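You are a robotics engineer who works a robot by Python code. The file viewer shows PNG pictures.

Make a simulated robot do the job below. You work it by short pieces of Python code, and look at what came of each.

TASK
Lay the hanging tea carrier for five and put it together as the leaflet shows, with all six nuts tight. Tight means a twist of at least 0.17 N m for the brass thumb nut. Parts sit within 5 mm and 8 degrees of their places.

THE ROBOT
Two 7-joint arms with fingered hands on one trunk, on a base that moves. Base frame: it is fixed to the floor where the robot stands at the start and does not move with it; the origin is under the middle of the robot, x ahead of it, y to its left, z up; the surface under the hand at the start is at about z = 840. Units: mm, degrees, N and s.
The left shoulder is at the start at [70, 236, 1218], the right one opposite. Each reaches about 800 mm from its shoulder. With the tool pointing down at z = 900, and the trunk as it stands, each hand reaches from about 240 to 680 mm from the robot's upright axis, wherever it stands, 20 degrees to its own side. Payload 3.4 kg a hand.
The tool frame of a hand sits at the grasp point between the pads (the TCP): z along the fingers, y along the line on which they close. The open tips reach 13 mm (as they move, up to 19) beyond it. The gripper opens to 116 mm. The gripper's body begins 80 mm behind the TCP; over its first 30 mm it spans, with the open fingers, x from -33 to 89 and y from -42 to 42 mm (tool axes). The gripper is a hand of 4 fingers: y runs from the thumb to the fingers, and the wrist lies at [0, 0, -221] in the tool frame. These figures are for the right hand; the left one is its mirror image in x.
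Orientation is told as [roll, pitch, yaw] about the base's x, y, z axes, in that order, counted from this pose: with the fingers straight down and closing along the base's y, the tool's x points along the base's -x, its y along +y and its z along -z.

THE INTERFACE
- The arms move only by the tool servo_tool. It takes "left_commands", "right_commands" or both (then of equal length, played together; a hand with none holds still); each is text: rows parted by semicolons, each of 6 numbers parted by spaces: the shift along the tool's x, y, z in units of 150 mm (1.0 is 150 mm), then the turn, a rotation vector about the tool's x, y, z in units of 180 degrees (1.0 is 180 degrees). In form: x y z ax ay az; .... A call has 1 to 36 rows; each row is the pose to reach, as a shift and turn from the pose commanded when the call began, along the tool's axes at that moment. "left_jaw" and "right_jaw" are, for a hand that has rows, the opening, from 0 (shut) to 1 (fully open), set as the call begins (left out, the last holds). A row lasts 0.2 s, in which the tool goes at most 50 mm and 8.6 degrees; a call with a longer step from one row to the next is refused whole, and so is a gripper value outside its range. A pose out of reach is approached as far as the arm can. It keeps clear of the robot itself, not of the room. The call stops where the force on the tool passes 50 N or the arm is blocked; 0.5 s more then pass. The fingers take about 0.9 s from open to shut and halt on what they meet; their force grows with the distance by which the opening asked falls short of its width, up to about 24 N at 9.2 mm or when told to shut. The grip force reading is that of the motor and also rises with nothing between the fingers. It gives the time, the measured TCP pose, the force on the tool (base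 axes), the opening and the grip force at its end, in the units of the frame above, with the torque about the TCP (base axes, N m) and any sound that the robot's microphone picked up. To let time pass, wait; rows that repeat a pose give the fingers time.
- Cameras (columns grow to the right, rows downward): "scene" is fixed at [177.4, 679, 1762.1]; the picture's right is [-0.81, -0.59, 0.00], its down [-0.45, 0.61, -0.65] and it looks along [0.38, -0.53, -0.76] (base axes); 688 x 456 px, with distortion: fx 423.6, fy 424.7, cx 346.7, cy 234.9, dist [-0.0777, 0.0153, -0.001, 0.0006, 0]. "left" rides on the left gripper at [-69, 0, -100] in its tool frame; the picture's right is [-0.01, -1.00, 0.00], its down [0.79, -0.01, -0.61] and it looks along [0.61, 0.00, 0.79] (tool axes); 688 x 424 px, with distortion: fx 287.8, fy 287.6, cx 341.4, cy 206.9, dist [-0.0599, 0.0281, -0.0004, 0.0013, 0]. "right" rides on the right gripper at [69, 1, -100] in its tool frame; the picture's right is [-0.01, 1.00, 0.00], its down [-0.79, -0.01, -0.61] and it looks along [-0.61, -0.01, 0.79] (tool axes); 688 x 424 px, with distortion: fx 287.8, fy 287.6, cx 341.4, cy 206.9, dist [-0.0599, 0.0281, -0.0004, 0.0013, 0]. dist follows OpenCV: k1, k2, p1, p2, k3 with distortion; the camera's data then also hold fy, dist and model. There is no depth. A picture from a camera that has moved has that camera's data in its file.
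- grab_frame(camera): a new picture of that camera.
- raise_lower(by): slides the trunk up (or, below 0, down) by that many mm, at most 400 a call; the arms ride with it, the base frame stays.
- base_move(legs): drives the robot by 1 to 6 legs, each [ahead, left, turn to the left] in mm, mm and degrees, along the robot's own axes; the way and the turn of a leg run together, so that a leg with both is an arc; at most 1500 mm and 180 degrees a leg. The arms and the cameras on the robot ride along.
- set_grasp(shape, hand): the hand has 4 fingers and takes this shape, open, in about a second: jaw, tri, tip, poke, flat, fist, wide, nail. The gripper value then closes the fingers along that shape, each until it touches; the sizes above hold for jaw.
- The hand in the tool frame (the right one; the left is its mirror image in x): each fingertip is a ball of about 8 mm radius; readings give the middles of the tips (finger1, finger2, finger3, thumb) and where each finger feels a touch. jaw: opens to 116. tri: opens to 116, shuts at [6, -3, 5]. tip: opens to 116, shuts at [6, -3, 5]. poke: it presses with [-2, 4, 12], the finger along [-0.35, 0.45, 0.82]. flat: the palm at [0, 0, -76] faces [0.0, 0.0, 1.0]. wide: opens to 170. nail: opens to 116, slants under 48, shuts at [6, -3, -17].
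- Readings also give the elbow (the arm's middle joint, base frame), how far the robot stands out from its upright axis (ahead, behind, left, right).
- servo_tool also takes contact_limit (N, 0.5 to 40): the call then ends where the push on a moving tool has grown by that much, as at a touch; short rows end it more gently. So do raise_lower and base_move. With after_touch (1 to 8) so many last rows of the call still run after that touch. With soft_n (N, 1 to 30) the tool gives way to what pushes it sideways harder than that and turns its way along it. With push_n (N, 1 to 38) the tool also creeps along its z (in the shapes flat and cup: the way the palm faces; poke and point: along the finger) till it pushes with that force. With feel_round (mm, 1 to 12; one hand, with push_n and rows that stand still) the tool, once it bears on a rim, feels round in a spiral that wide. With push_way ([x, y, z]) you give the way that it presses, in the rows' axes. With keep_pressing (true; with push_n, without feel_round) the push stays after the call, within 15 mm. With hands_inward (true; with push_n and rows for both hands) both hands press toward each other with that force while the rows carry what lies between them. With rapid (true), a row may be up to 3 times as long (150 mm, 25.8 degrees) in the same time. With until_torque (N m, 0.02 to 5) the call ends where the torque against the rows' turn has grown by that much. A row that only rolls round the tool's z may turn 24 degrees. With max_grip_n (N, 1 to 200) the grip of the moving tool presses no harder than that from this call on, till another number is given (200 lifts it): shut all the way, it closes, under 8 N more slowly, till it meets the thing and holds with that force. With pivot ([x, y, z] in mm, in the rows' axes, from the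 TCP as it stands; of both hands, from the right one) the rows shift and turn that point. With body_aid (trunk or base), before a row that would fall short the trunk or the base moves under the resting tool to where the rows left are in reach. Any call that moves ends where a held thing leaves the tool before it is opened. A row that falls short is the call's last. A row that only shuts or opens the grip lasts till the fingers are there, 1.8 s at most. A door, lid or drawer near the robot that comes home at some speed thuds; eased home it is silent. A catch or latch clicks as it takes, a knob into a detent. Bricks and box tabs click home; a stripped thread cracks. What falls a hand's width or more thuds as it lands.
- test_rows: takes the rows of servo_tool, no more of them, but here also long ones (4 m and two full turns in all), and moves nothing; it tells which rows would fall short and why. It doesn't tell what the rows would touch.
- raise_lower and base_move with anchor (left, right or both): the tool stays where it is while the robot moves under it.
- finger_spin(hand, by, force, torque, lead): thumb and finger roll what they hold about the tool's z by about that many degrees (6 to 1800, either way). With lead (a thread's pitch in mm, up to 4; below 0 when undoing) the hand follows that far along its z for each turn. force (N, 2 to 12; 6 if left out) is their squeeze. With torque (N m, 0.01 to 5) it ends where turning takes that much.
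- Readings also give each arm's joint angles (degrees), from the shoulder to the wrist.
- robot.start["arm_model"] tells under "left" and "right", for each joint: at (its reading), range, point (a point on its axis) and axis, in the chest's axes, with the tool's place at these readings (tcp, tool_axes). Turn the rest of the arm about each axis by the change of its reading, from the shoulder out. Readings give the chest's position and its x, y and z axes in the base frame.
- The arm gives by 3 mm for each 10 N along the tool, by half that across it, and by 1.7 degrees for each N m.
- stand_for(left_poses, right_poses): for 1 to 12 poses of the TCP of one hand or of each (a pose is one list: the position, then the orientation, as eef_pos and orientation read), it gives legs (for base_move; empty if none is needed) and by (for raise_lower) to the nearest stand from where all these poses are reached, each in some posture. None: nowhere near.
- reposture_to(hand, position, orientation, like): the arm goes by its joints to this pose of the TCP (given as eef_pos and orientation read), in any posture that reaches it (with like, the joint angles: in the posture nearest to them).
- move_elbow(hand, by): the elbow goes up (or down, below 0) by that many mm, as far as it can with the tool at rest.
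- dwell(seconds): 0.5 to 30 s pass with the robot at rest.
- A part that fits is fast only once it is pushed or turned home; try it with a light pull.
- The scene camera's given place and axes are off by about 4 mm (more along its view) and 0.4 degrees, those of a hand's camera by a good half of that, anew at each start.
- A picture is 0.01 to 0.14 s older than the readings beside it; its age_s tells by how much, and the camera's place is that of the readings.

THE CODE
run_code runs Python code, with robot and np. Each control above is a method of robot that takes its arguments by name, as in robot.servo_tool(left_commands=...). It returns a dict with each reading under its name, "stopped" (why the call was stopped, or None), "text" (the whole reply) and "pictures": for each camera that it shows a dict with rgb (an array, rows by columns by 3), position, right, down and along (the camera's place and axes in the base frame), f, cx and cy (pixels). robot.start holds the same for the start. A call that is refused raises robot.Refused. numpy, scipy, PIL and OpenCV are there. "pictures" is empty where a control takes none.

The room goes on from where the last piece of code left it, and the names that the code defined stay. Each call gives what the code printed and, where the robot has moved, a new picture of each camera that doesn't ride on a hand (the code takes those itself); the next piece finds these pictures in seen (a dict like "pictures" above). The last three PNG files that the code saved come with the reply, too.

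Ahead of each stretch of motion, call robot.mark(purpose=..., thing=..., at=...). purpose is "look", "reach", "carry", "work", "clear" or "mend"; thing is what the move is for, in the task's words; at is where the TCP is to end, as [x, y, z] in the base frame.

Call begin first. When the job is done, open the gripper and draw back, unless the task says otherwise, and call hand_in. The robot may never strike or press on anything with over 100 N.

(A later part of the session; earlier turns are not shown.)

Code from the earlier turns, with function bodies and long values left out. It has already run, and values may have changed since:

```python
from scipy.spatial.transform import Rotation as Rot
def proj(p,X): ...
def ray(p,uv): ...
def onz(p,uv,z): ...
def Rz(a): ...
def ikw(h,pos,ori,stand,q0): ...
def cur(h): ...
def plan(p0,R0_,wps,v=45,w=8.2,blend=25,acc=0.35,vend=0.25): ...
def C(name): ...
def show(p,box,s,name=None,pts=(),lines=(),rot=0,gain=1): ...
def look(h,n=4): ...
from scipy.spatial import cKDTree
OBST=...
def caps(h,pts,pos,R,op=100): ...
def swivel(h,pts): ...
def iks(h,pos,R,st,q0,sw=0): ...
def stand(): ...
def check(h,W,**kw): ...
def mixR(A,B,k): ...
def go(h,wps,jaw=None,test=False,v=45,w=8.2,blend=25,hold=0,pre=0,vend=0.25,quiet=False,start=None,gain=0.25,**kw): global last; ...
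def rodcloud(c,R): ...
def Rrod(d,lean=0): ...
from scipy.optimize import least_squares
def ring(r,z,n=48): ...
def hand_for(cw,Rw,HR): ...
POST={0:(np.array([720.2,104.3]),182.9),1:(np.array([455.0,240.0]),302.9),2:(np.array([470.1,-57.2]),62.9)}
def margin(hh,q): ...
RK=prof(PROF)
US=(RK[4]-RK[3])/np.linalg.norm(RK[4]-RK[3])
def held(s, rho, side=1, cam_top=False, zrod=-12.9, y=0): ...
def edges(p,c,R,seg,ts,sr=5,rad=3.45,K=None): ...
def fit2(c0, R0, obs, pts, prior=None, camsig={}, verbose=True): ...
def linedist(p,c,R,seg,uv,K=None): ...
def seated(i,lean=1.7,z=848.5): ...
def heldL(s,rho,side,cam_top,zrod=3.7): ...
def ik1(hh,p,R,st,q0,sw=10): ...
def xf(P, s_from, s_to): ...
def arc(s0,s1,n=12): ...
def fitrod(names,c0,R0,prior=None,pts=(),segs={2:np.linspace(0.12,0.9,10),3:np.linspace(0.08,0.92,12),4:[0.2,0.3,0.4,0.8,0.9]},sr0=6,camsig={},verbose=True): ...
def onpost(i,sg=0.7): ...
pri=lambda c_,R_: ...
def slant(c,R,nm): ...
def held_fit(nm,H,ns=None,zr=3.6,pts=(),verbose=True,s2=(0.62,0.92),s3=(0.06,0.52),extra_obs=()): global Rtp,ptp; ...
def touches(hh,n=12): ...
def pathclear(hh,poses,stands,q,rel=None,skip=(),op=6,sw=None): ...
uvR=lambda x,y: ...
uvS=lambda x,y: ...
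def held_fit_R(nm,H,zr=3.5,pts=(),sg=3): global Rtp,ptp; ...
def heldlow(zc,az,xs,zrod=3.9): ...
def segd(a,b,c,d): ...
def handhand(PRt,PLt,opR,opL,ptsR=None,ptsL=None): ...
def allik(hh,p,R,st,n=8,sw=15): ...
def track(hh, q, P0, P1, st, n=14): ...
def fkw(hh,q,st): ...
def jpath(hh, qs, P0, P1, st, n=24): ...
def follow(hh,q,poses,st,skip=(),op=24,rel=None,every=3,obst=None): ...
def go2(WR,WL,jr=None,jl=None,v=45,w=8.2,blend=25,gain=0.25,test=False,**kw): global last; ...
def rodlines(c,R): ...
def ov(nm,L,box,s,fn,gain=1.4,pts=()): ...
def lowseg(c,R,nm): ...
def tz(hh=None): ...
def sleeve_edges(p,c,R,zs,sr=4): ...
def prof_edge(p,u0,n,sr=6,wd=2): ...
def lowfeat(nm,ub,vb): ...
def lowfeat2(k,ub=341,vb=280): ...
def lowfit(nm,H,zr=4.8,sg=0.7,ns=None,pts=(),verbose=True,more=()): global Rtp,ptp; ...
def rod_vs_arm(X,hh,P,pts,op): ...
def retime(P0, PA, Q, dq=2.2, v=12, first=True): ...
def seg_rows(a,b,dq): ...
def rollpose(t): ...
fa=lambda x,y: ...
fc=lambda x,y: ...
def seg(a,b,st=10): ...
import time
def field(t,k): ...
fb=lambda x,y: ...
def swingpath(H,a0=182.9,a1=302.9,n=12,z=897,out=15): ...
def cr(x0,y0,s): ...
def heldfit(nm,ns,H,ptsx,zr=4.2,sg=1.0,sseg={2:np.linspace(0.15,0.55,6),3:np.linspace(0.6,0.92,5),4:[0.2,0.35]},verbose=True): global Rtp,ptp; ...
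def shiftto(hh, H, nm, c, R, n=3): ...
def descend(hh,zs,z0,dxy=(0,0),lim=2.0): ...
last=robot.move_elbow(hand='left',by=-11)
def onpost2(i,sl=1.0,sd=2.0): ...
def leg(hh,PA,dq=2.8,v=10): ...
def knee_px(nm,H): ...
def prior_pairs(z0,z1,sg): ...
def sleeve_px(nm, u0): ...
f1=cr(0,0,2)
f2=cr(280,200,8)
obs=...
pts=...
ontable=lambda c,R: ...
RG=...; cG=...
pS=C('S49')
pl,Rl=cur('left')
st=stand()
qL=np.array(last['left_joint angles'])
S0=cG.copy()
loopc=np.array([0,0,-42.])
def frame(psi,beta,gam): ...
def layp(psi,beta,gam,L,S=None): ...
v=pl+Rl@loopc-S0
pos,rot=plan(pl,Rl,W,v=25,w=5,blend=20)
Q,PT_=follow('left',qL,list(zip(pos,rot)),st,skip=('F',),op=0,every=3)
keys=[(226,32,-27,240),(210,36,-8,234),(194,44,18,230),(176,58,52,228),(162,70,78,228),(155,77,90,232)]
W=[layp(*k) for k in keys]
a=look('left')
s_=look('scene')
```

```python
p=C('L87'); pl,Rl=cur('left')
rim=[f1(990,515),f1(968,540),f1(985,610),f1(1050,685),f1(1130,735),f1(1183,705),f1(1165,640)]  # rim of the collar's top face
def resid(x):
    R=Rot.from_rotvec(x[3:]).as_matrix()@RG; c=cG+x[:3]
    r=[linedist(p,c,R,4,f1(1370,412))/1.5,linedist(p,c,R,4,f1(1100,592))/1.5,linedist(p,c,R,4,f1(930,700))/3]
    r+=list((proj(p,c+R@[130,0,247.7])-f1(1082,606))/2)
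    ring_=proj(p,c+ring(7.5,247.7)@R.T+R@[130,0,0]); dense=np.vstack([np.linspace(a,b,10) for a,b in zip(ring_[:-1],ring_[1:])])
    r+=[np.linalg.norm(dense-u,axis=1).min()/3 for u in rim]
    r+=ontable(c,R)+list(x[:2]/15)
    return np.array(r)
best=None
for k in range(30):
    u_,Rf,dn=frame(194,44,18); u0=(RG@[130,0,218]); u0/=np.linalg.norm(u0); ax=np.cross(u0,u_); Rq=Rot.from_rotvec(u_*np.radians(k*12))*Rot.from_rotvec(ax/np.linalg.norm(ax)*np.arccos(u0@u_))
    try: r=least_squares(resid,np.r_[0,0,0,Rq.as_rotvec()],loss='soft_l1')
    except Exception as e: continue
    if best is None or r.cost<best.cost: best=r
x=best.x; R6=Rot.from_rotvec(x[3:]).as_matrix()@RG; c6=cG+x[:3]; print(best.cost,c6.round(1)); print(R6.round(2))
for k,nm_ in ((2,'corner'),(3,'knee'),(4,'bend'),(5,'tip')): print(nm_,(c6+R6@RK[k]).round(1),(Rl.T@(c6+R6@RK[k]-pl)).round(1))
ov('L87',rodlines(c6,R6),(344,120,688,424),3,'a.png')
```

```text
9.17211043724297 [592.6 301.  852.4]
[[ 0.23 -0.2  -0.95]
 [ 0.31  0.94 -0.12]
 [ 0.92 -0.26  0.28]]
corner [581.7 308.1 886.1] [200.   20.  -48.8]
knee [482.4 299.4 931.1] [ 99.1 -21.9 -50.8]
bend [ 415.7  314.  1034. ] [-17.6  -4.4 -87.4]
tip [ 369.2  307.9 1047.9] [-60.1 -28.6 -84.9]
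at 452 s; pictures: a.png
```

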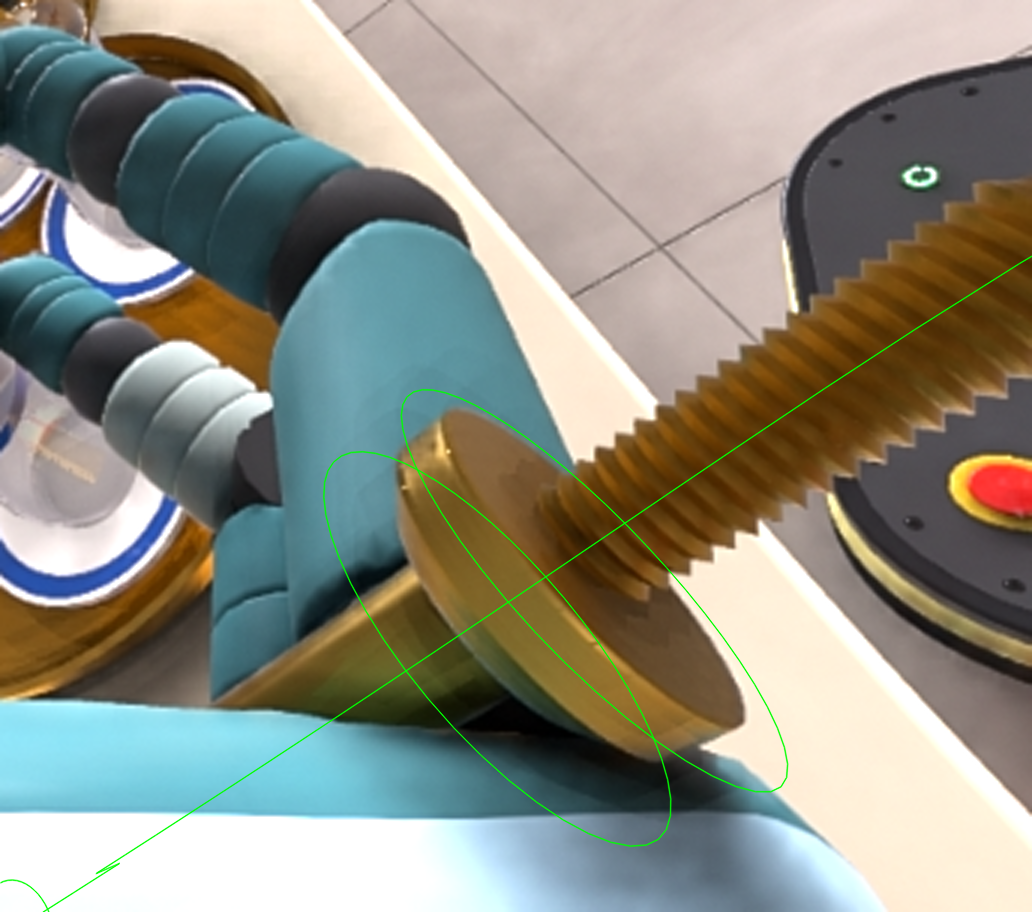

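```python
f3=cr(344,120,3)
rim=[f3(*q) for q in ((441,420),(452,408),(500,425),(560,470),(680,575),(730,660),(745,715),(715,738),(660,705),(595,640),(520,555),(462,470))]
studE=[f3(*q) for q in ((600,455),(730,365),(860,275),(975,190))],[f3(*q) for q in ((690,565),(790,505),(900,445),(1020,385))]
rodE=[f3(225,698),f3(410,567)],[f3(450,722),f3(505,690)]
def topres(x):
    P=x[:3]; d=np.array([np.cos(x[3])*np.cos(x[4]),np.sin(x[3])*np.cos(x[4]),np.sin(x[4])]); e1=np.cross(d,[0,0,1]); e1/=np.linalg.norm(e1); e2=np.cross(d,e1)
    th=np.linspace(0,2*np.pi,400); U=proj(p,P+7.5*(np.cos(th)[:,None]*e1+np.sin(th)[:,None]*e2)); r=[np.linalg.norm(U-u,axis=1).min()/2 for u in rim]
    def ld(u): v=np.ravel(ray(p,u)); n=np.cross(v,d); n/=np.linalg.norm(n); return (P-p['position'])@n
    for E,rad in ((studE,2.8),(rodE,3.45)):
        sg=np.sign(ld(E[0][0])-ld(E[1][0])); r+=[(ld(u)-sg*rad)/.2 for u in E[0]]+[(ld(u)+sg*rad)/.2 for u in E[1]]
    return r
P0=c6+R6@[130,0,247.7]; P0=p['position']+(P0-p['position'])*1.25; d0_=R6[:,2]
r=least_squares(topres,np.r_[P0,np.arctan2(d0_[1],d0_[0]),np.arcsin(d0_[2])],loss='soft_l1',diff_step=1e-5,x_scale=[1,1,1,.02,.02]); x=r.x; print(r.cost,x[:3],Rl.T@(x[:3]-pl))
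d=np.array([np.cos(x[3])*np.cos(x[4]),np.sin(x[3])*np.cos(x[4]),np.sin(x[4])]); print(d,Rl.T@d)
e1=np.array([0,0,1])-d*d[2]; e1/=np.linalg.norm(e1); e2=np.cross(d,e1)
for ph in range(-90,91,15):
    xr=np.cos(np.radians(ph))*e1+np.sin(np.radians(ph))*e2; R=np.c_[xr,np.cross(d,xr),d]; c=x[:3]-R@[130,0,247.7]; print(ph,c.round(),R[:,1].round(2),(Rl.T@(c+R@RK[3]-pl)).round(),(Rl.T@(c+R@RK[4]-pl)).round())
```

```text
12.601228951061337 [ 387.67  307.27 1032.17] [-36.4  -25.35 -80.75]
[-0.95 -0.1   0.28] [-0.87 -0.5   0.03]
-90 [610. 462. 962.] [0.28 0.03 0.96] [  75.   17. -166.] [-11. -11. -82.]
-75 [601. 457. 930.] [0.24 0.29 0.93] [  86.   -1. -158.] [-11. -11. -82.]
-60 [594. 443. 900.] [0.19 0.52 0.83] [  95.  -16. -146.] [-11. -11. -82.]
-45 [588. 422. 874.] [0.12 0.72 0.68] [ 102.  -27. -129.] [-11. -11. -82.]
-30 [585. 394. 854.] [0.05 0.88 0.48] [ 107.  -35. -109.] [-11. -11. -82.]
-15 [585. 363. 842.] [-0.03  0.97  0.25] [110. -38. -87.] [-11. -11. -82.]
0 [588. 329. 838.] [-0.11  0.99 -0.  ] [109. -35. -66.] [-11. -11. -82.]
15 [592. 296. 842.] [-0.18  0.95 -0.25] [106. -28. -45.] [-11. -11. -82.]
30 [599. 265. 854.] [-0.23  0.85 -0.48] [100. -17. -27.] [-11. -11. -82.]
45 [608. 239. 874.] [-0.27  0.68 -0.68] [ 92.  -2. -13.] [-11. -11. -82.]
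60 [618. 219. 900.] [-0.3   0.47 -0.83] [82. 15. -4.] [-11. -11. -82.]
75 [628. 207. 930.] [-0.3   0.23 -0.93] [72. 34. -1.] [-11. -11. -82.]
90 [638. 204. 962.] [-0.28 -0.03 -0.96] [61. 53. -3.] [-11. -11. -82.]
at 452 s; pictures: none, as the robot has not moved
```

```python
st=stand(); qL=np.array(last['left_joint angles']); S1=np.array([591,298,851.])
v=pl+Rl@loopc-S1; print(v,np.linalg.norm(v),np.degrees(np.arctan2(v[1],v[0]))%360,np.degrees(np.arccos(v[2]/np.linalg.norm(v))))
for psi,gam in ((160,0),(160,15),(170,0),(170,10),(178,0)):
    W=[layp((190+psi)/2-4,56,(18+gam)/2-3,228,S1),layp(psi,70,gam,228,S1)]
    pos,rot=plan(pl,Rl,W,v=25,w=5,blend=20); Q,PT_=follow('left',qL,list(zip(pos,rot)),st,every=0)
    print(psi,gam,W[-1][0].round(),Q[-1].round(),round(min(margin('left',q).min() for q in Q)),round(ikw('left',*W[-1],st,Q[-1])[1],1),'wrist',PT_[-1][5].round(),'elbow',PT_[-1][3].round())
```

```text
[-159.58  -26.14  163.8 ] 230.172465177313 189.30162121642024 44.62971616501581
160 0 [375. 332. 929.] [ -0.  52. -51.  32. -17. 112.  45.] 3 0.1 wrist [451. 540. 929.] elbow [ 305.  447. 1180.]
160 15 [372. 334. 919.] [ -8.  65. -49.  55. -20.  92.  47.] 23 0.1 wrist [464. 529. 973.] elbow [ 308.  488. 1232.]
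170 0 [373. 294. 929.] [-12.  59. -49.  54.  -3.  94.  43.] 21 0.2 wrist [411. 512. 929.] elbow [ 287.  481. 1206.]
170 10 [370. 295. 922.] [-15.  66. -49.  64.  -6.  83.  44.] 32 0.1 wrist [421. 507. 958.] elbow [ 296.  497. 1236.]
178 0 [375. 264. 929.] [-17.  61. -49.  64.   6.  84.  39.] 31 0.1 wrist [383. 485. 929.] elbow [ 280.  491. 1216.]
at 452 s; pictures: none, as the robot has not moved
```

```python
W=[layp(176,56,6,228,S1),layp(167,67,2,227,S1)]
check('left',W,v=18,w=4,blend=20)
go('left',W,v=18,w=4,blend=20); print(last.get('left_touch'))
a=look('left'); s_=look('scene'); print(a,s_)
show(C(a),(0,0,688,424),2,'a.png',gain=1.3); show(C(s_),(260,240,430,400),7,'c.png',gain=1.2)
```

```text
t 454.3 stopped None base [22.6, 102.1, -28.0] chest z 1365.0
left [377.2, 306.4, 938.7] [87.9, -22.9, 166.9] F [-0.5, -0.4, 0.2] T [-0.05, 0.04, 0.03] w 0.0 g 14.8 q [-10.5, 62.3, -49.8, 54.9, -5.6, 95.3, 47.3]
  err [-0.2   2.17  0.35]
None
L88 S51
at 454 s; pictures: scene, a.png, c.png
```

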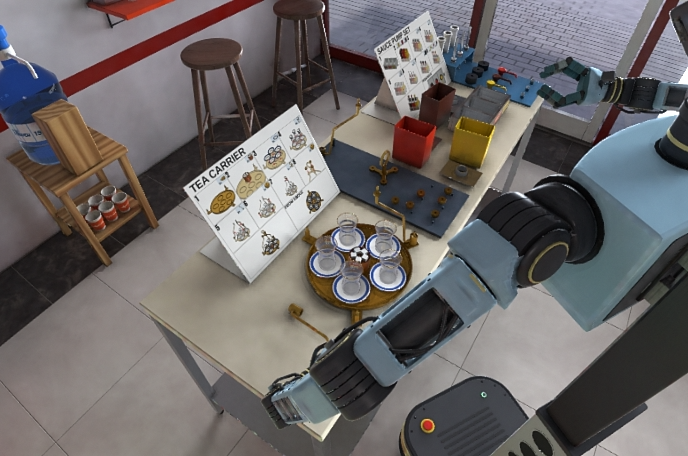

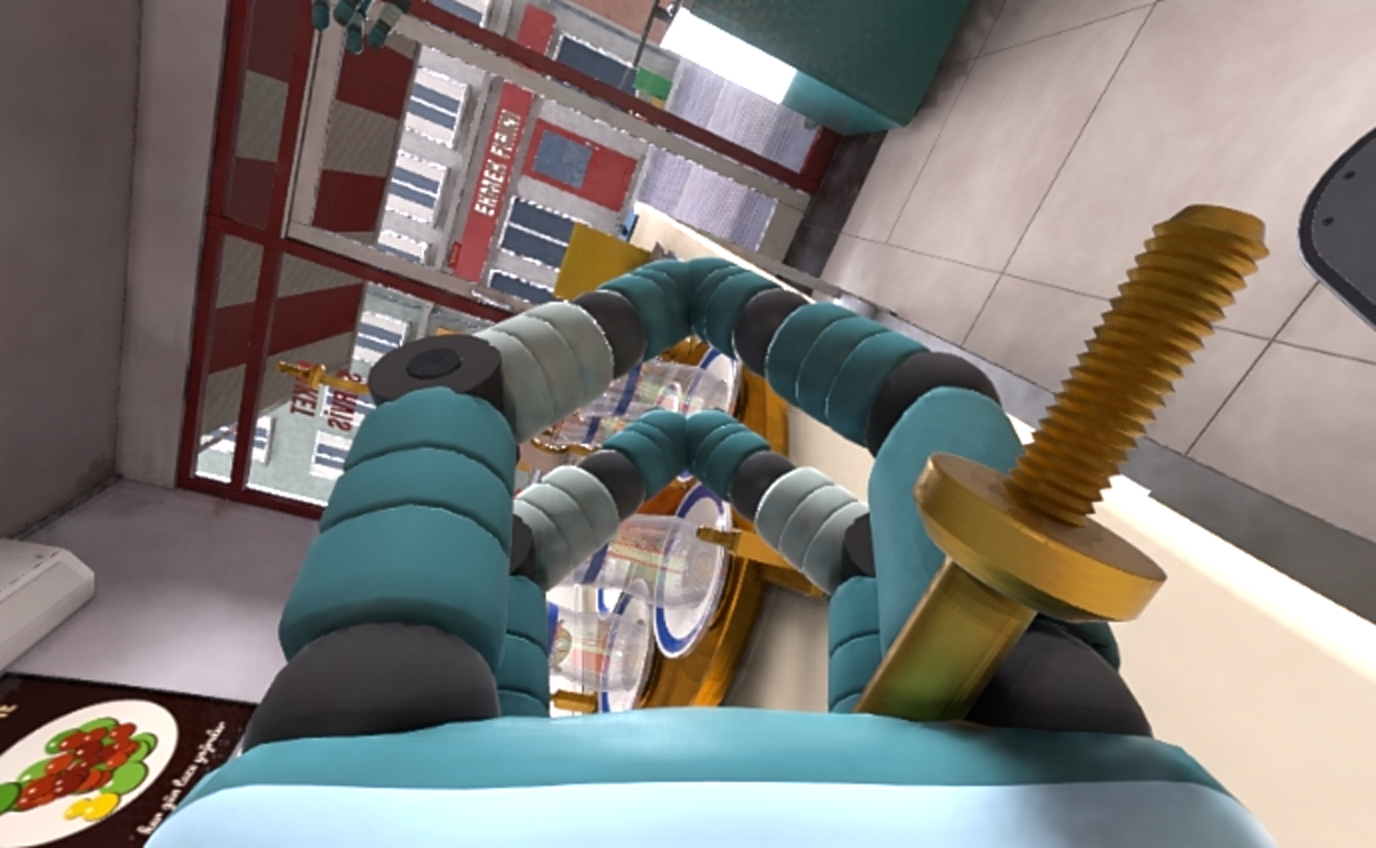

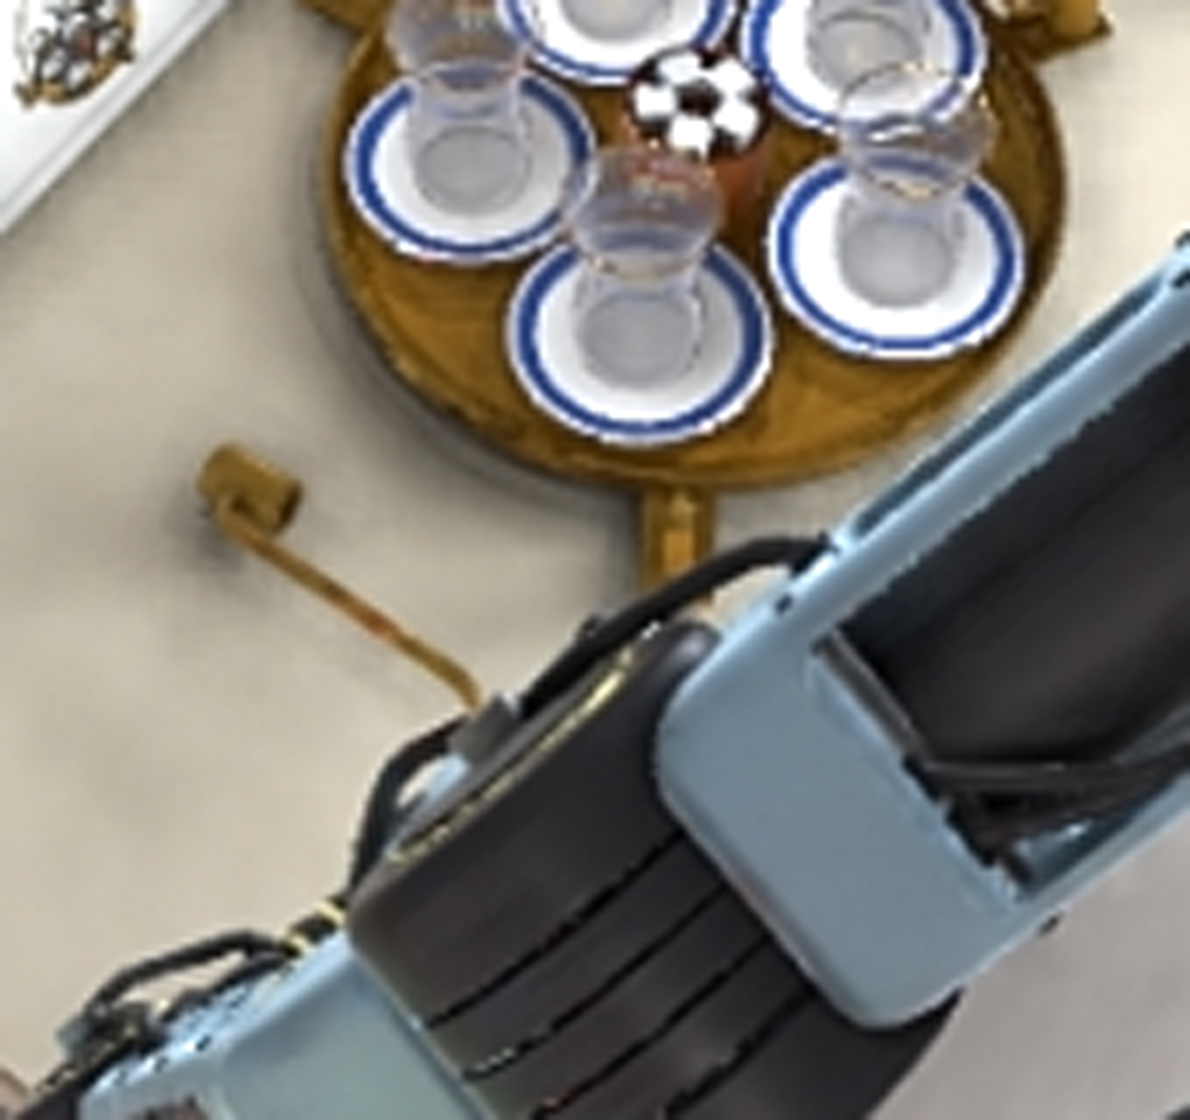

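```python
f2=cr(260,240,7); pl,Rl=cur('left')
obs=[('S51',2,f2(250,540),.25),('S51',2,f2(440,668),.25),('S51',3,f2(472,695),.4),('L88',4,f1(925,690),2),('L88',4,f1(1130,385),2)]
pts=[('S51','mid',f2(250,488),.3),('L88','tip',f1(1215,225),5),('L88',(130,0,247.7),f1(1048,510),5)]
def ontab2(c,R): return [(min(c[2],(c+R[:,2]*30)[2])-842.2-10.7*np.hypot(R[0,2],R[1,2]))/0.7]
for ph in (0,40,-40):
    z=np.array([-1,0.0,0]); xr=np.array([0,np.sin(np.radians(ph)),np.cos(np.radians(ph))]); R=np.c_[xr,np.cross(z,xr),z]
    c6,R6=fit2(np.array([600,310,853.]),R,obs,pts,ontab2); print(R6.round(2))
for k,nm_ in ((2,'corner'),(3,'knee'),(4,'bend'),(5,'tip')): print(nm_,(c6+R6@RK[k]).round(1),(Rl.T@(c6+R6@RK[k]-pl)).round(1))
ov('S51',rodlines(c6,R6),(270,280,370,380),10,'c.png',gain=1.2); ov('L88',rodlines(c6,R6),(344,80,688,424),3,'a.png')
```

```text
rms 0.65 bot [606.  309.5 853.4] +- [1.1 1.  1.2] z_rod [-57.1  -4.5] dir 94.9 +- [1.3 0.6 0.6] cam [ 0.1 -0.1 -0.  -0.1  0.1 -0.1]
[[-0.07 -0.04 -1.  ]
 [ 0.77  0.63 -0.08]
 [ 0.63 -0.77 -0.01]]
rms 0.51 bot [606.  309.5 853.4] +- [1.  0.9 0.8] z_rod [-57.1  -4.5] dir 94.9 +- [1.3 0.7 0.5] cam [ 0.1 -0.1 -0.  -0.1  0.1 -0.1]
[[-0.07 -0.04 -1.  ]
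 [ 0.77  0.63 -0.08]
 [ 0.63 -0.77 -0.01]]
rms 0.89 bot [606.  309.5 853.4] +- [1.2 1.4 1.6] z_rod [-57.1  -4.5] dir 94.9 +- [1.3 0.5 0.7] cam [ 0.1 -0.1 -0.  -0.1  0.1 -0.1]
[[-0.07 -0.04 -1.  ]
 [ 0.77  0.63 -0.08]
 [ 0.63 -0.77 -0.01]]
corner [585.  331.7 872.7] [206.9  13.1 -72.2]
knee [476.1 335.1 881.7] [104.9 -19.4 -49.7]
bend [380.1 392.5 934. ] [-13.6 -13.9 -84.1]
tip [331.3 388.6 933.7] [-56.4 -31.8 -68.6]
at 454 s; pictures: c.png, a.png
```

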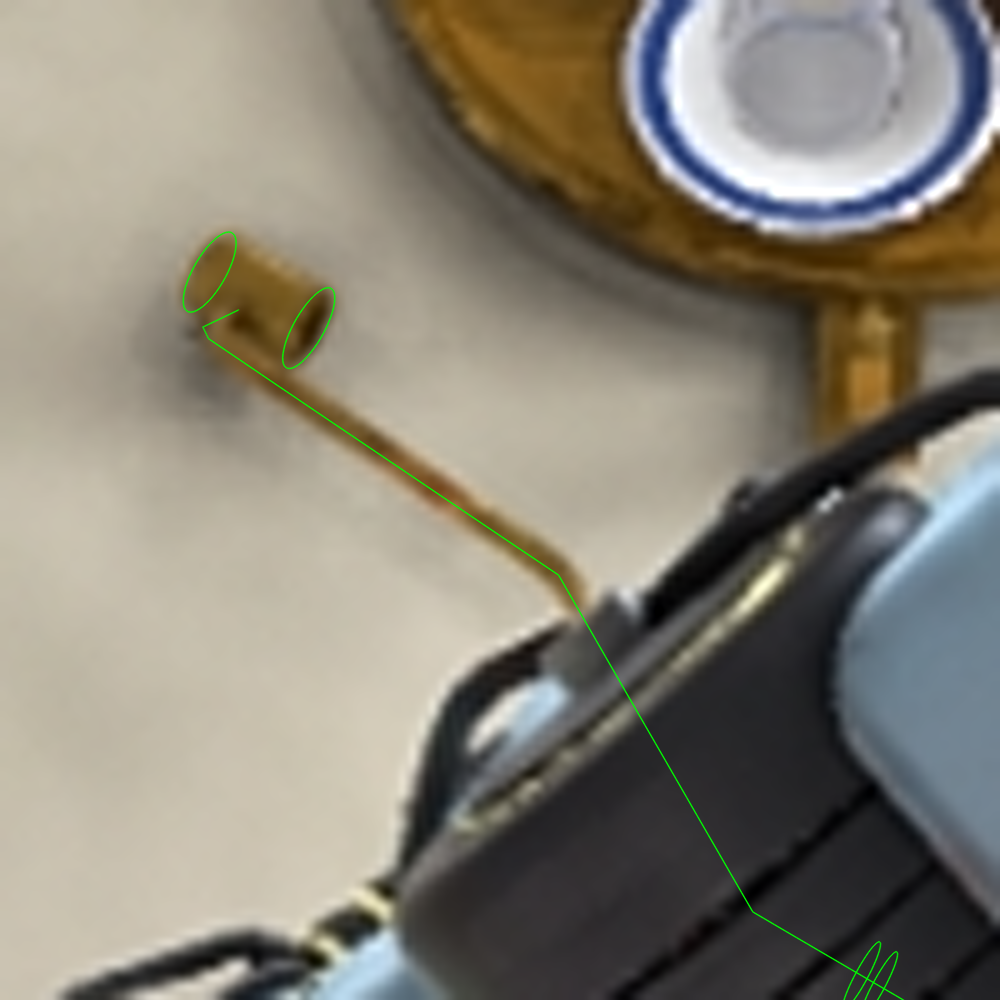

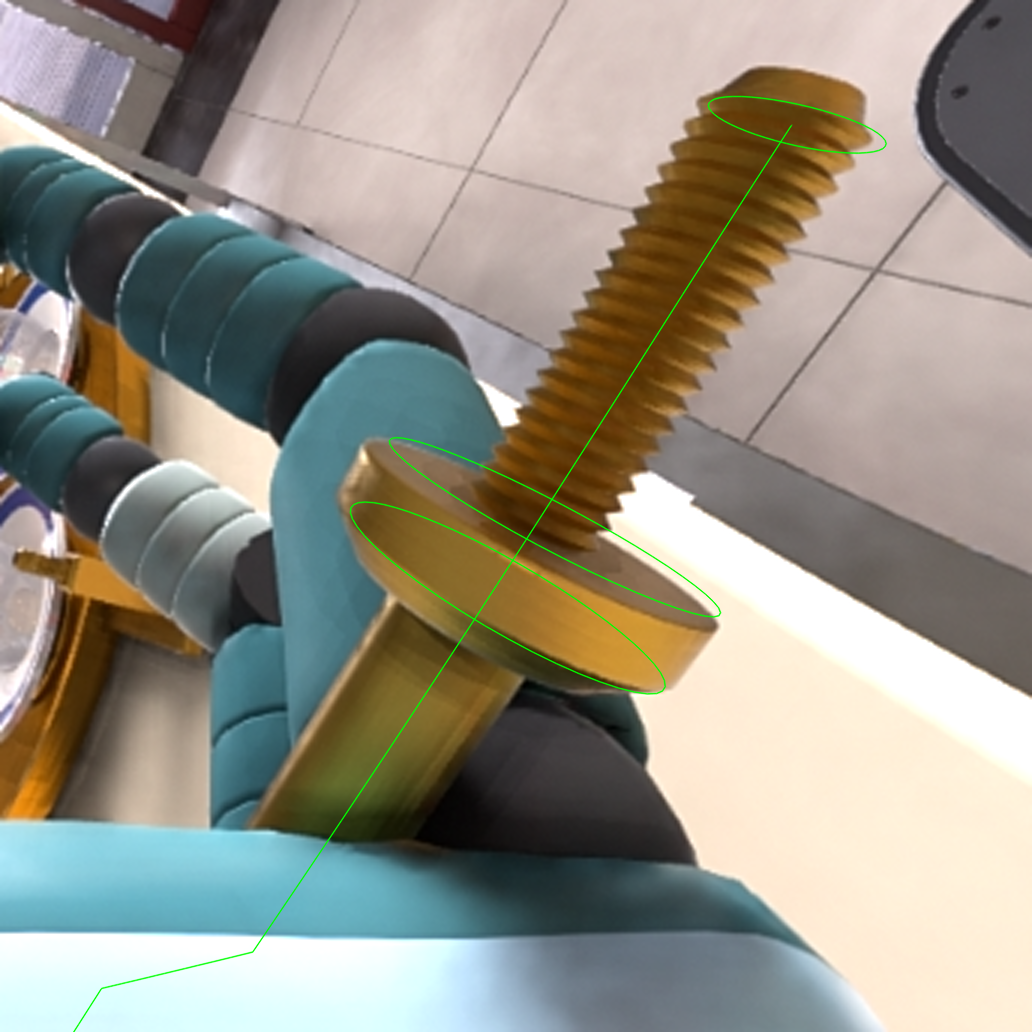

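```python
def layB(psi,beta,gam,inl,B): u,R,dn=frame(psi,beta,gam); return np.array(B,float)-R@np.array(inl,float),R
W=[layB(163,73,35,(-13,-18,-78),(380,408,926)),layB(160,80,65,(-15,-30,-45),(380,418,896)),layB(157,87,90,(-17,0,-8),(380,426,869))]
qL=np.array(last['left_joint angles']); pos,rot=plan(pl,Rl,W,v=18,w=5,blend=20); print(len(pos))
Q,PT_=follow('left',qL,list(zip(pos,rot)),stand(),skip=('F',),op=0,every=4)
low=[min(min((a_[2]-r_,b_[2]-r_)) for n_,a_,b_,r_ in caps('left',pt,p_,R_,0)) for p_,R_,pt in zip(pos,rot,PT_)]; print(np.round(low))
check('left',W,v=18,w=5,blend=20); assert min(low)>843
go('left',W,v=18,w=5,blend=20); print(last.get('left_touch'))
a=look('left'); s_=look('scene'); print(a,s_)
show(C(a),(0,0,688,424),2,'a.png',gain=1.3); show(C(s_),(240,270,400,420),7,'c.png',gain=1.2)
```

```text
21
0 [376. 308. 936.] [-11.  63. -50.  56.  -6.  94.  47.] e 0 sw 48 (135, 'g5', 'dist') 
4 [368. 323. 913.] [-12.  73. -52.  67. -14.  79.  45.] e 0 sw 51 (151, 'g5', 'dist') 
8 [364. 341. 889.] [-12.  82. -53.  81. -23.  59.  48.] e 0 sw 54 (158, 'g5', 'prox') 
12 [371. 363. 872.] [-12.  89. -55.  94. -41.  40.  61.] e 0 sw 55 (163, 'g5', 'prox') 
16 [384. 394. 863.] [-13.  94. -54. 104. -79.  26.  94.] e 0 sw 57 (176, 'g5', 'prox') 
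20 [395. 420. 860.] [ -15.   95.  -54.  110. -118.   27.  130.] e 0 sw 57 (188, 'g5', 'prox') 
[879. 877. 875. 872. 870. 868. 866. 865. 865. 862. 858. 855. 851. 847. 846. 845. 845. 845. 845. 845. 845.]
t 459.2 stopped None base [22.6, 102.1, -28.0] chest z 1365.0
left [395.9, 420.0, 860.4] [0.0, -3.1, 157.1] F [0.3, -0.4, -0.7] T [-0.04, -0.03, -0.06] w 0.0 g 14.6 q [-15.3, 95.3, -53.7, 110.0, -118.8, 27.4, 130.3]
  err [0.66 0.47 0.28]
[None, None, None, [-16.0, -9.8, -12.9]]
L89 S52
at 459 s; pictures: scene, a.png, c.png
```

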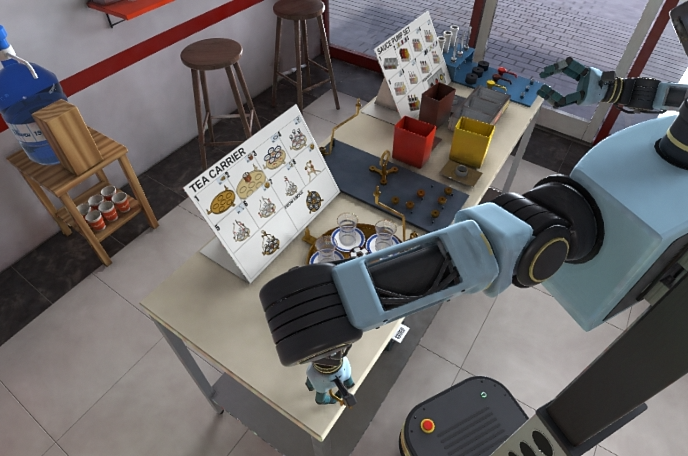

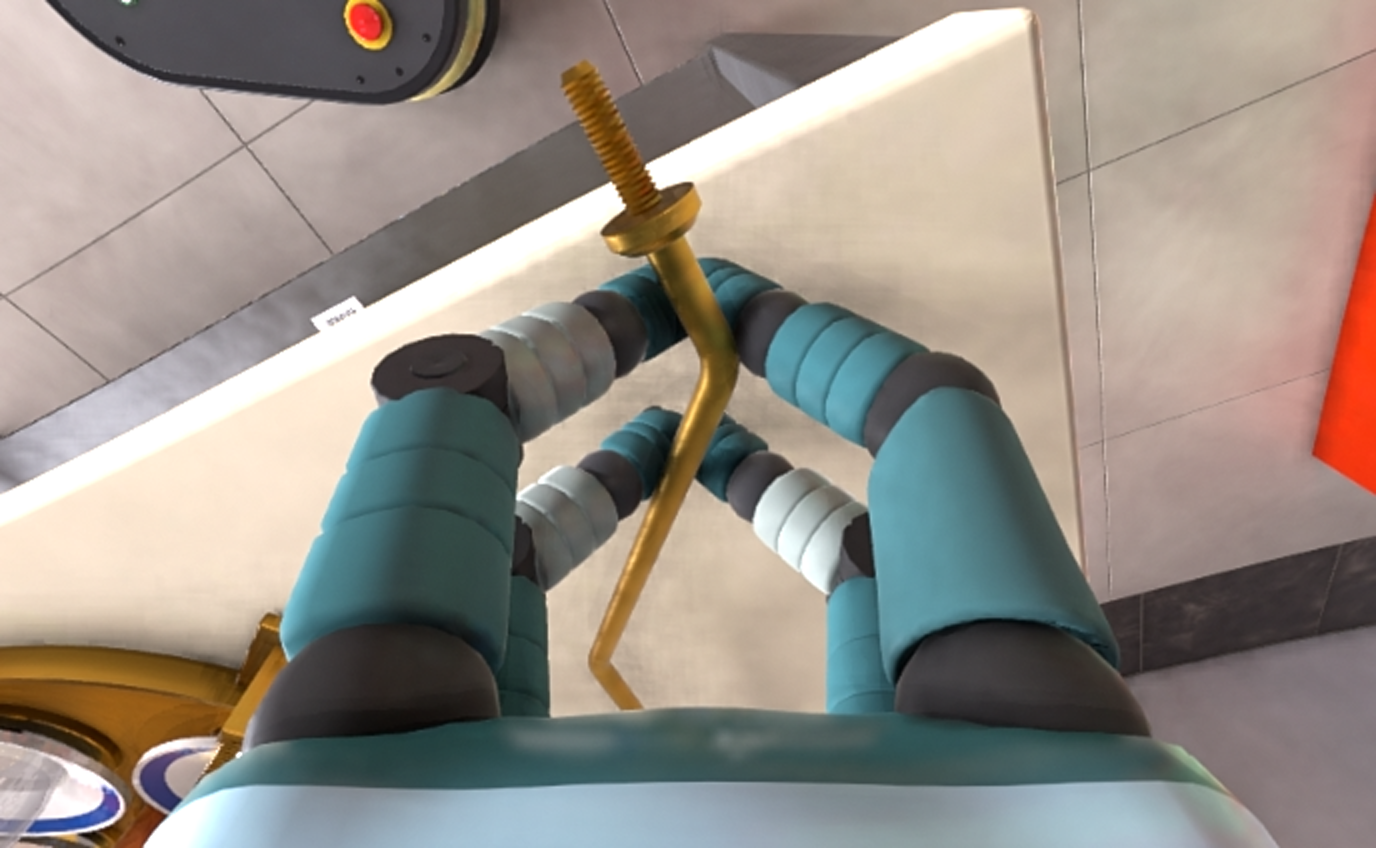

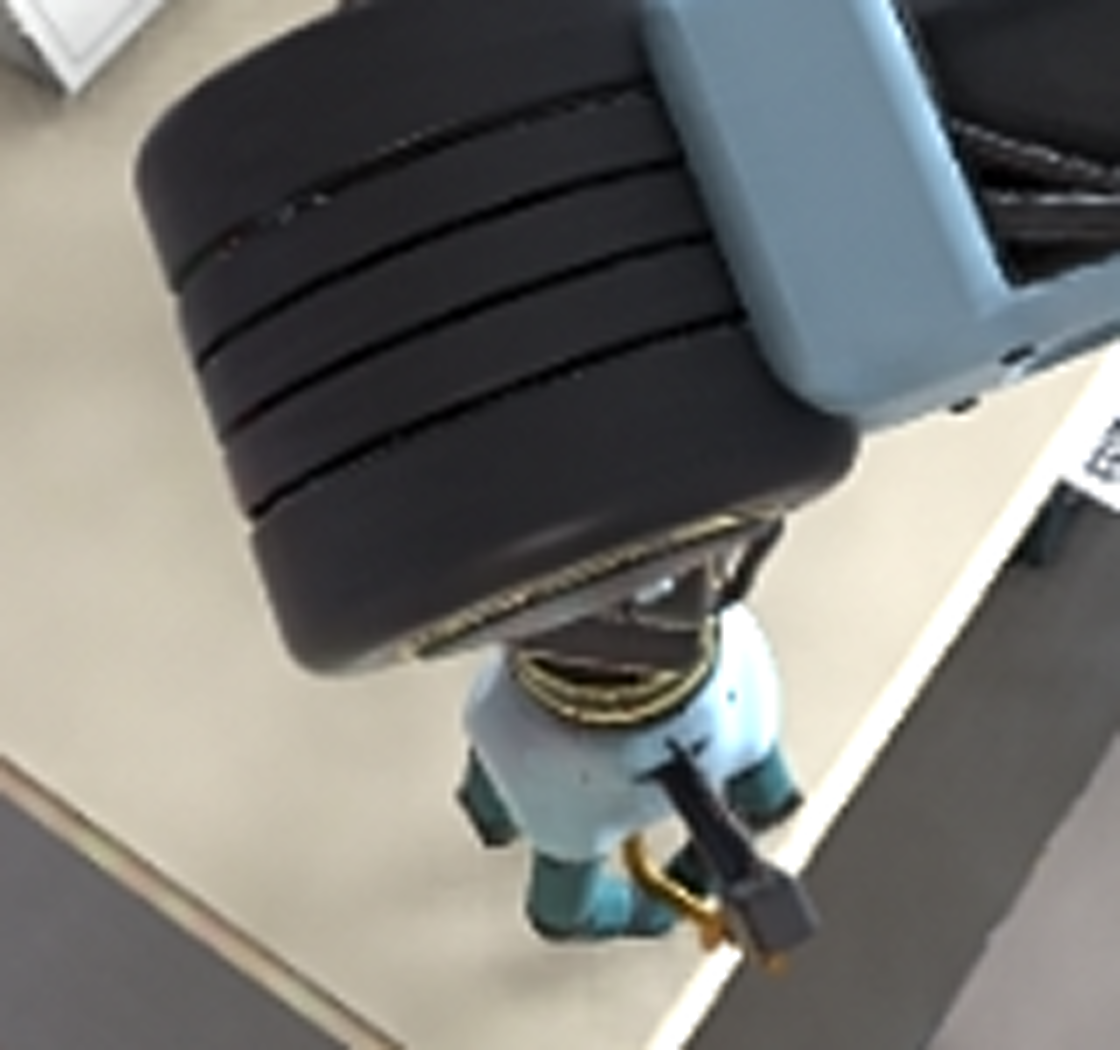

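```python
def flatR(alpha): z=np.array([np.cos(np.radians(alpha)),np.sin(np.radians(alpha)),0]); y=np.array([0,0,-1.]); return np.c_[np.cross(y,z),y,z]
def erectR(t,d=302.9): return Rot.from_rotvec(np.radians(90*(1-t))*Rz(d)[:,0]*-1).as_matrix()@Rrod(d,0)
print(erectR(0).round(2),flatR(32.9).round(2))
def seq(H):
    gp=RK[3]+US*32; out=[]
    for t in np.linspace(0,1,7):
        R=flatR(185-152.1*t); g=np.array([452+(590-452)*t,370+(392-370)*t,853]); out.append(hand_for(g-R@gp,R,H))
    cs=g-R@gp; n1=len(out)
    for t in np.linspace(0,1,7)[1:]: out.append(hand_for(np.r_[cs[:2],853-8*t],erectR(t),H))
    n2=len(out)
    for t in (.5,1): out.append(hand_for(np.r_[cs[:2]+(np.array(POST[1][0])-cs[:2])*t,897],erectR(1),H))
    out.append(hand_for(*seated(1,0,849.5),H)); return out,n1,n2,cs
res=[]; t0=time.time()
for hh in ('right','left'):
  for ct in (True,False):
    H=(held if hh=='right' else heldL)(32,0,1,ct,4.2); PP,n1,n2,cs=seq(H)
    for hd in ((-30,-5,20) if hh=='right' else (-25,0,25)):
      for by in ((380,480,580) if hh=='right' else (-100,0,100)):
        for bx in (0,80):
          for cz in (1250,1365):
            s_=(bx,by,hd,cz)
            for q0,_ in allik(hh,*PP[n1-1],s_,n=4,sw=10):
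                m=margin(hh,q0).min(); Qf=[q0]; dm=999
                for P in PP[n1:]:
                    q,e,pts=ikw(hh,*P,s_,Qf[-1]); Qf.append(q); m=min(m,margin(hh,q).min() if e<2 else -1); dm=min(dm,segd(pts[3]*[1,1,0],pts[5]*[1,1,0],np.array([bx,by,0.]),np.array([bx,by,1.])))
                    if m<0: break
                if m<5: continue
                Qb=[q0]; mb=99
                for P in PP[:n1-1][::-1]:
                    q,e,pts=ikw(hh,*P,s_,Qb[-1]); Qb.append(q); mb=min(mb,margin(hh,q).min() if e<2 else -1)
                res.append((round(abs(np.diff(Qf,axis=0))[:,4:].sum()),round(m),round(mb),round(dm),hh,ct,s_,Qb[-1].round().astype(int).tolist(),q0.round().astype(int).tolist(),Qf[-1].round().astype(int).tolist()))
print(time.time()-t0,cs)
for hh in ('right','left'):
    for r in sorted([r for r in res if r[4]==hh and r[1]>12 and r[3]>200],key=lambda r:r[0])[:12]: print(r)
```

```text
[[ 0.54  0.    0.84]
 [-0.84  0.    0.54]
 [ 0.   -1.    0.  ]] [[ 0.54  0.    0.84]
 [-0.84  0.    0.54]
 [ 0.   -1.    0.  ]]
50.51477599143982 [426.53 367.17 853.  ]
(308, 28, -1, 446, 'right', False, (0, 580, -5, 1250), [103, 29, -139, 96, 94, -48, -172], [76, 6, -103, 32, 95, -70, -58], [-14, 65, -10, 89, 4, 40, 6])
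(349, 18, 17, 273, 'right', False, (80, 380, 20, 1365), [76, 30, -130, 101, 63, -49, -126], [65, 27, -106, 69, 77, -57, -11], [34, 76, -124, 107, -94, -86, 104])
(368, 32, 7, 360, 'right', False, (80, 580, -5, 1365), [76, 35, -127, 95, 70, -48, -165], [65, 16, -107, 51, 85, -57, -45], [-21, 36, 9, 76, -31, 59, 12])
(389, 17, 19, 351, 'right', False, (80, 480, 20, 1365), [72, 52, -128, 111, 53, -49, -135], [61, 45, -102, 81, 71, -56, -16], [20, 83, -112, 95, -100, -90, 120])
(395, 27, 25, 335, 'right', False, (0, 380, 20, 1365), [72, 32, -120, 87, 73, -51, -147], [63, 13, -103, 34, 90, -58, -36], [33, 76, -109, 100, -93, -74, 112])
(427, 27, 17, 401, 'right', False, (0, 480, 20, 1365), [68, 51, -117, 96, 67, -50, -155], [62, 34, -98, 54, 83, -57, -36], [14, 82, -93, 88, -101, -78, 129])
(443, 22, 18, 351, 'right', False, (80, 480, -5, 1365), [77, 17, -129, 89, 74, -48, -154], [65, -1, -111, 38, 89, -58, -41], [25, 71, -87, 92, -123, -55, 131])
(460, 14, 17, 435, 'right', False, (80, 580, 20, 1365), [50, 74, -105, 114, 50, -48, -155], [47, 60, -85, 86, 68, -57, -29], [19, 81, -120, 75, -97, -101, 137])
(494, 27, 2, 479, 'right', False, (0, 580, 20, 1365), [55, 68, -103, 99, 65, -49, -170], [54, 47, -87, 60, 80, -58, -45], [7, 80, -92, 68, -103, -87, 145])
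(517, 14, 6, 435, 'right', False, (80, 580, -5, 1250), [87, 46, -120, 113, 75, -62, -166], [79, 27, -106, 74, 86, -68, -36], [40, 93, -92, 101, -131, -55, 152])
at 459 s; pictures: none, as the robot has not moved
```

```python
def seq2(H,alpha,g,n=6):
    gp=RK[3]+US*32; R0=flatR(alpha); R1=Rrod(302.9,0); cs=np.r_[g,853]-R0@gp; out=[]
    ce=np.array([440,300,846.])
    for t in np.linspace(0,1,n+1): out.append(hand_for(cs+(ce-cs)*t,mixR(R0,R1,t),H))
    out.append(hand_for(*seated(1,0,897),H)); out.append(hand_for(*seated(1,0,849.5),H)); return out
res=[]; t0=time.time(); rng=np.random.default_rng(1)
for hh,stands in (('left',[(bx,by,hd,cz) for hd in (-45,-25,0) for by in (0,120,240) for bx in (-40,50) for cz in (1230,1350)]),('right',[(bx,by,hd,cz) for hd in (-10,20,50) for by in (150,280,400) for bx in (-20,70) for cz in (1230,1350)])):
  for ct in (True,False):
    H=(held if hh=='right' else heldL)(32,0,1,ct,4.2); SQ={(al,g):seq2(H,al,np.array(g)) for al,g in ((33,(570,385)),(0,(570,335)),(65,(540,440)))}
    Pf=hand_for(*seated(1,0,849.5),H)
    for s_ in stands:
        sols=[]
        for sw in (5,-50): sols+=allik(hh,*Pf,s_,n=3,sw=sw)
        for q0,_ in sols:
            if margin(hh,q0).min()<10: continue
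            for key,PP in SQ.items():
                Qf=[q0]; m=99; dm=999
                for P in PP[::-1][1:]:
                    q,e,pts=ikw(hh,*P,s_,Qf[-1]); Qf.append(q); m=min(m,margin(hh,q).min() if e<2 else -1); dm=min(dm,segd(pts[3]*[1,1,0],pts[5]*[1,1,0],np.array([s_[0],s_[1],0.]),np.array([s_[0],s_[1],1.])))
                    if m<5: break
                if m>=5: res.append((round(abs(np.diff(Qf,axis=0))[:,4:].sum()),round(m),round(dm),hh,ct,key,s_,Qf[-1].round().astype(int).tolist(),q0.round().astype(int).tolist()))
    print(hh,ct,round(time.time()-t0),len(res))
for hh in ('right','left'):
    for r in sorted([r for r in res if r[3]==hh and r[1]>9 and r[2]>200],key=lambda r:r[0])[:12]: print(r)
```

```text
left True 13 11
left False 27 25
right True 50 32
right False 77 52
(149, 15, 266, 'right', False, (0, (570, 335)), (-20, 280, 20, 1350), [51, -8, -5, 20, -1, -71, -18], [-35, 20, 1, 106, -6, 20, -24])
(164, 10, 370, 'right', True, (65, (540, 440)), (-20, 400, 20, 1350), [40, 9, -41, 49, -148, 80, -69], [-46, 48, 2, 100, -146, -38, -41])
(165, 10, 370, 'right', False, (65, (540, 440)), (-20, 400, 20, 1350), [41, 9, -41, 49, 32, -80, -69], [-46, 48, 2, 100, 34, 38, -41])
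(181, 10, 237, 'right', True, (33, (570, 385)), (70, 280, 20, 1350), [31, -7, -25, 55, 8, -85, 144], [-50, 10, 4, 115, -16, 28, 156])
(182, 10, 237, 'right', False, (33, (570, 385)), (70, 280, 20, 1350), [31, -6, -25, 55, 8, -85, -36], [-50, 10, 4, 115, -16, 28, -24])
(182, 10, 338, 'right', False, (33, (570, 385)), (-20, 400, 20, 1350), [37, 7, -20, 48, 17, -82, -50], [-46, 48, 2, 100, 34, 38, -41])
(214, 10, 237, 'right', True, (65, (540, 440)), (70, 280, 20, 1350), [39, -7, -46, 46, 24, -80, 125], [-50, 10, 4, 115, -16, 28, 156])
(214, 10, 237, 'right', False, (65, (540, 440)), (70, 280, 20, 1350), [39, -7, -47, 46, 24, -80, -55], [-50, 10, 4, 115, -16, 28, -24])
(226, 10, 260, 'right', False, (0, (570, 335)), (-20, 400, 20, 1350), [30, 0, 6, 56, -3, -86, -32], [-46, 48, 2, 100, 34, 38, -41])
(295, 11, 309, 'right', False, (0, (570, 335)), (70, 400, -10, 1350), [54, -12, -77, 28, 55, -69, -14], [-21, 27, -11, 100, -42, 32, 12])
(315, 25, 282, 'right', False, (0, (570, 335)), (-20, 400, 20, 1350), [41, 27, -51, 56, 48, -76, -8], [-36, 12, 26, 100, -43, 41, 14])
(316, 18, 270, 'right', False, (0, (570, 335)), (70, 280, 20, 1350), [27, 6, -32, 67, 18, -88, 0], [-36, 57, -34, 115, -109, -51, 93])
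(155, 18, 329, 'left', False, (65, (540, 440)), (-40, 0, 0, 1230), [56, 26, -14, 32, 27, -88, -82], [23, 24, -61, 105, -59, -95, -48])
(236, 18, 329, 'left', False, (0, (570, 335)), (-40, 0, 0, 1230), [61, 22, -42, 33, 46, -85, -132], [23, 24, -61, 105, -59, -95, -48])
(244, 17, 333, 'left', False, (65, (540, 440)), (-40, 0, -25, 1350), [12, 53, -3, 41, 57, -71, -80], [-9, 32, -36, 101, -68, -96, -27])
(247, 12, 334, 'left', True, (65, (540, 440)), (-40, 0, -25, 1350), [12, 54, -5, 42, 58, -70, 100], [-9, 33, -37, 101, -67, -97, 154])
(285, 17, 333, 'left', False, (33, (570, 385)), (-40, 0, -25, 1350), [22, 52, -19, 41, 61, -69, -105], [-9, 32, -36, 101, -68, -96, -27])
(287, 12, 334, 'left', True, (33, (570, 385)), (-40, 0, -25, 1350), [22, 53, -20, 41, 61, -69, 76], [-9, 33, -37, 101, -67, -97, 154])
(327, 17, 333, 'left', False, (0, (570, 335)), (-40, 0, -25, 1350), [21, 54, -28, 52, 64, -69, -126], [-9, 32, -36, 101, -68, -96, -27])
(328, 12, 334, 'left', True, (0, (570, 335)), (-40, 0, -25, 1350), [21, 55, -29, 52, 65, -68, 54], [-9, 33, -37, 101, -67, -97, 154])
at 459 s; pictures: none, as the robot has not moved
```

```python
H=heldL(32,0,1,True,4.2); Pf=hand_for(*seated(1,0,849.5),H)
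SQ={(al,g):seq2(H,al,np.array(g)) for al,g in ((33,(570,385)),(0,(570,335)),(65,(540,440)),(-25,(560,310)))}
res=[]; t0=time.time()
for s_ in [(bx,by,hd,cz) for hd in (-60,-45,-28,-5) for by in (0,102,220,320) for bx in (-50,22,80) for cz in (1250,1365)]:
    q,e,pts=ikw('left',*Pf,s_,np.array([-10,23,-44,105,105,100,-38.]))
    if e>2: continue
    for sw in (-90,-60,-30,0):
        q0,e,pts=iks('left',*Pf,s_,q,sw)
        if e>2 or margin('left',q0).min()<8 or abs(swivel('left',pts)-sw)>10: continue
        for key,PP in SQ.items():
            Qf=[q0]; m=margin('left',q0).min(); dm=999; lo=9999
            for P in PP[::-1][1:]:
                qq,e,pts=ikw('left',*P,s_,Qf[-1]); Qf.append(qq); m=min(m,margin('left',qq).min() if e<2 else -1); dm=min(dm,segd(pts[3]*[1,1,0],pts[5]*[1,1,0],np.array([s_[0],s_[1],0.]),np.array([s_[0],s_[1],1.]))); lo=min(lo,pts[3][2])
                if m<5: break
            if m>=5: res.append((round(abs(np.diff(Qf,axis=0))[:,4:].sum()),round(m),round(dm),round(lo),key,s_,round(swivel('left',pts)),Qf[-1].round().astype(int).tolist(),q0.round().astype(int).tolist()))
print(round(time.time()-t0),len(res))
for r in sorted([r for r in res if r[1]>7 and r[2]>190],key=lambda r:r[0])[:25]: print(r)
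```

```text
17 0
at 459 s; pictures: none, as the robot has not moved
```

```python
st=stand()
for rho in (0,8,15):
    H=heldL(32,rho,1,True,4.2); Pf=hand_for(*seated(1,0,849.5),H); q0,e,pts=iks('left',*Pf,st,np.array([-10,23,-44,105,105,100,-38.]),-90); print(rho,q0.round(),e,swivel('left',pts))
H=heldL(32,0,1,True,4.2); Pf=hand_for(*seated(1,0,849.5),H); q0,e,pts=iks('left',*Pf,st,np.array([-10,23,-44,105,105,100,-38.]),-90)
Q,_=follow('left',q0,SQ[(33,(570,385))][::-1],st,skip=('F',),op=6,every=1)
print('forward from now')
PP,n1,n2,cs=seq(H); Q,_=follow('left',np.array(last['left_joint angles']),PP,st,skip=('F',),op=6,every=1)
```

```text
0 [-13.   9. -34.  93.  91.  96. -30.] 0.004684320510888719 -90.04960371067502
8 [-18.  13. -34. 102.  96.  90. -33.] 0.009622998527460612 -89.28997459048004
15 [-23.  15. -32. 109.  99.  83. -35.] 0.0009823053888177258 -90.0185171193729
0 [ 488.  181. 1000.] [-13.   9. -34.  93.  91.  96. -30.] e 0 sw -90 (17, 'g3', 'prox') 
1 [ 488.  181. 1048.] [-15.  11. -34. 105.  91.  97. -39.] e 0 sw -90 (58, 'g3', 'prox') 
2 [473. 241. 997.] [-22.  17. -32. 101.  94.  96. -26.] e 0 sw -86 (35, 'g5', 'prox') 
3 [501. 272. 994.] [-27.  22. -22. 115. 112.  87. -35.] e 0 sw -74 (38, 'g5', 'prox') 
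4 [526. 302. 981.] [-29.  25. -10. 122. 136.  82. -44.] e 0 sw -61 (49, 'g5', 'prox') 
5 [547. 329. 959.] [-28.  28.   2. 121. 162.  79. -55.] e 0 sw -50 (66, 'g5', 'prox') 
6 [562. 353. 930.] [  -9.   -9.   33.  113.  164.   74. -105.] e 0 sw -94 (88, 'g5', 'prox') 
7 [570. 372. 895.] [   9.  -10.   50.   99.  164.   82. -123.] e 0 sw -107 (110, 'g5', 'prox') 
8 [570. 385. 857.] [  20.   -1.   60.   78.  162.   88. -129.] e 0 sw -113 (130, 'g5', 'prox') 
forward from now
0 [452. 370. 857.] [ -10.   86.  -45.  105. -117.   39.  110.] e 0 sw 35 (125, 'g5', 'prox') 
1 [475. 374. 857.] [  -7.   84.  -45.  101. -113.   42.   78.] e 0 sw 31 (124, 'g5', 'back') 
2 [498. 377. 857.] [  -4.   81.  -45.   96. -109.   44.   47.] e 0 sw 27 (123, 'g5', 'back') 
3 [521. 381. 857.] [   0.   78.  -44.   91. -107.   47.   16.] e 0 sw 23 (129, 'g5', 'back') 
4 [544. 385. 857.] [   4.   75.  -45.   85. -105.   50.  -14.] e 0 sw 19 (127, 'g5', 'prox') 
5 [567. 388. 857.] [   9.   72.  -45.   79. -104.   53.  -44.] e 0 sw 15 (129, 'g5', 'prox') 
6 [590. 392. 857.] [  14.   68.  -45.   72. -103.   56.  -75.] e 0 sw 11 (123, 'leaf1', 'cam') 
7 [585. 389. 895.] [   8.   80.  -48.   94. -125.   50.  -45.] e 0 sw 19 (129, 'g5', 'prox') 
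8 [571. 380. 929.] [   4.   85.  -49.  111. -151.   58.  -19.] e 0 sw 22 (115, 'g5', 'prox') 
9 [550. 366. 959.] [  92.   78. -147.  120. -164.   75.    7.] e 5 sw 32 (99, 'g5', 'prox') 
10 [524. 349. 980.] [  83.   60. -147.  122. -164.   99.   25.] e 15 sw 35 (85, 'g5', 'prox') 
11 [493. 329. 993.] [  74.   49. -147.  119. -164.  115.   36.] e 15 sw 34 (75, 'g5', 'prox') 
12 [460. 308. 996.] [  73.   35. -147.  110. -147.  115.   45.] e 74 sw 34 (70, 'g5', 'prox') 
13 [ 474.  244. 1048.] [  90.   18. -147.  116. -120.  115.   49.] e 69 sw 36 (69, 'g5', 'prox') 
14 [ 488.  181. 1048.] [  90.    7. -147.  109. -115.  115.   47.] e 47 sw 40 (58, 'g3', 'prox') 
15 [ 488.  181. 1000.] [  79.    7. -147.   97. -124.  115.   44.] e 44 sw 36 (17, 'g3', 'prox')
at 459 s; pictures: none, as the robot has not moved
```

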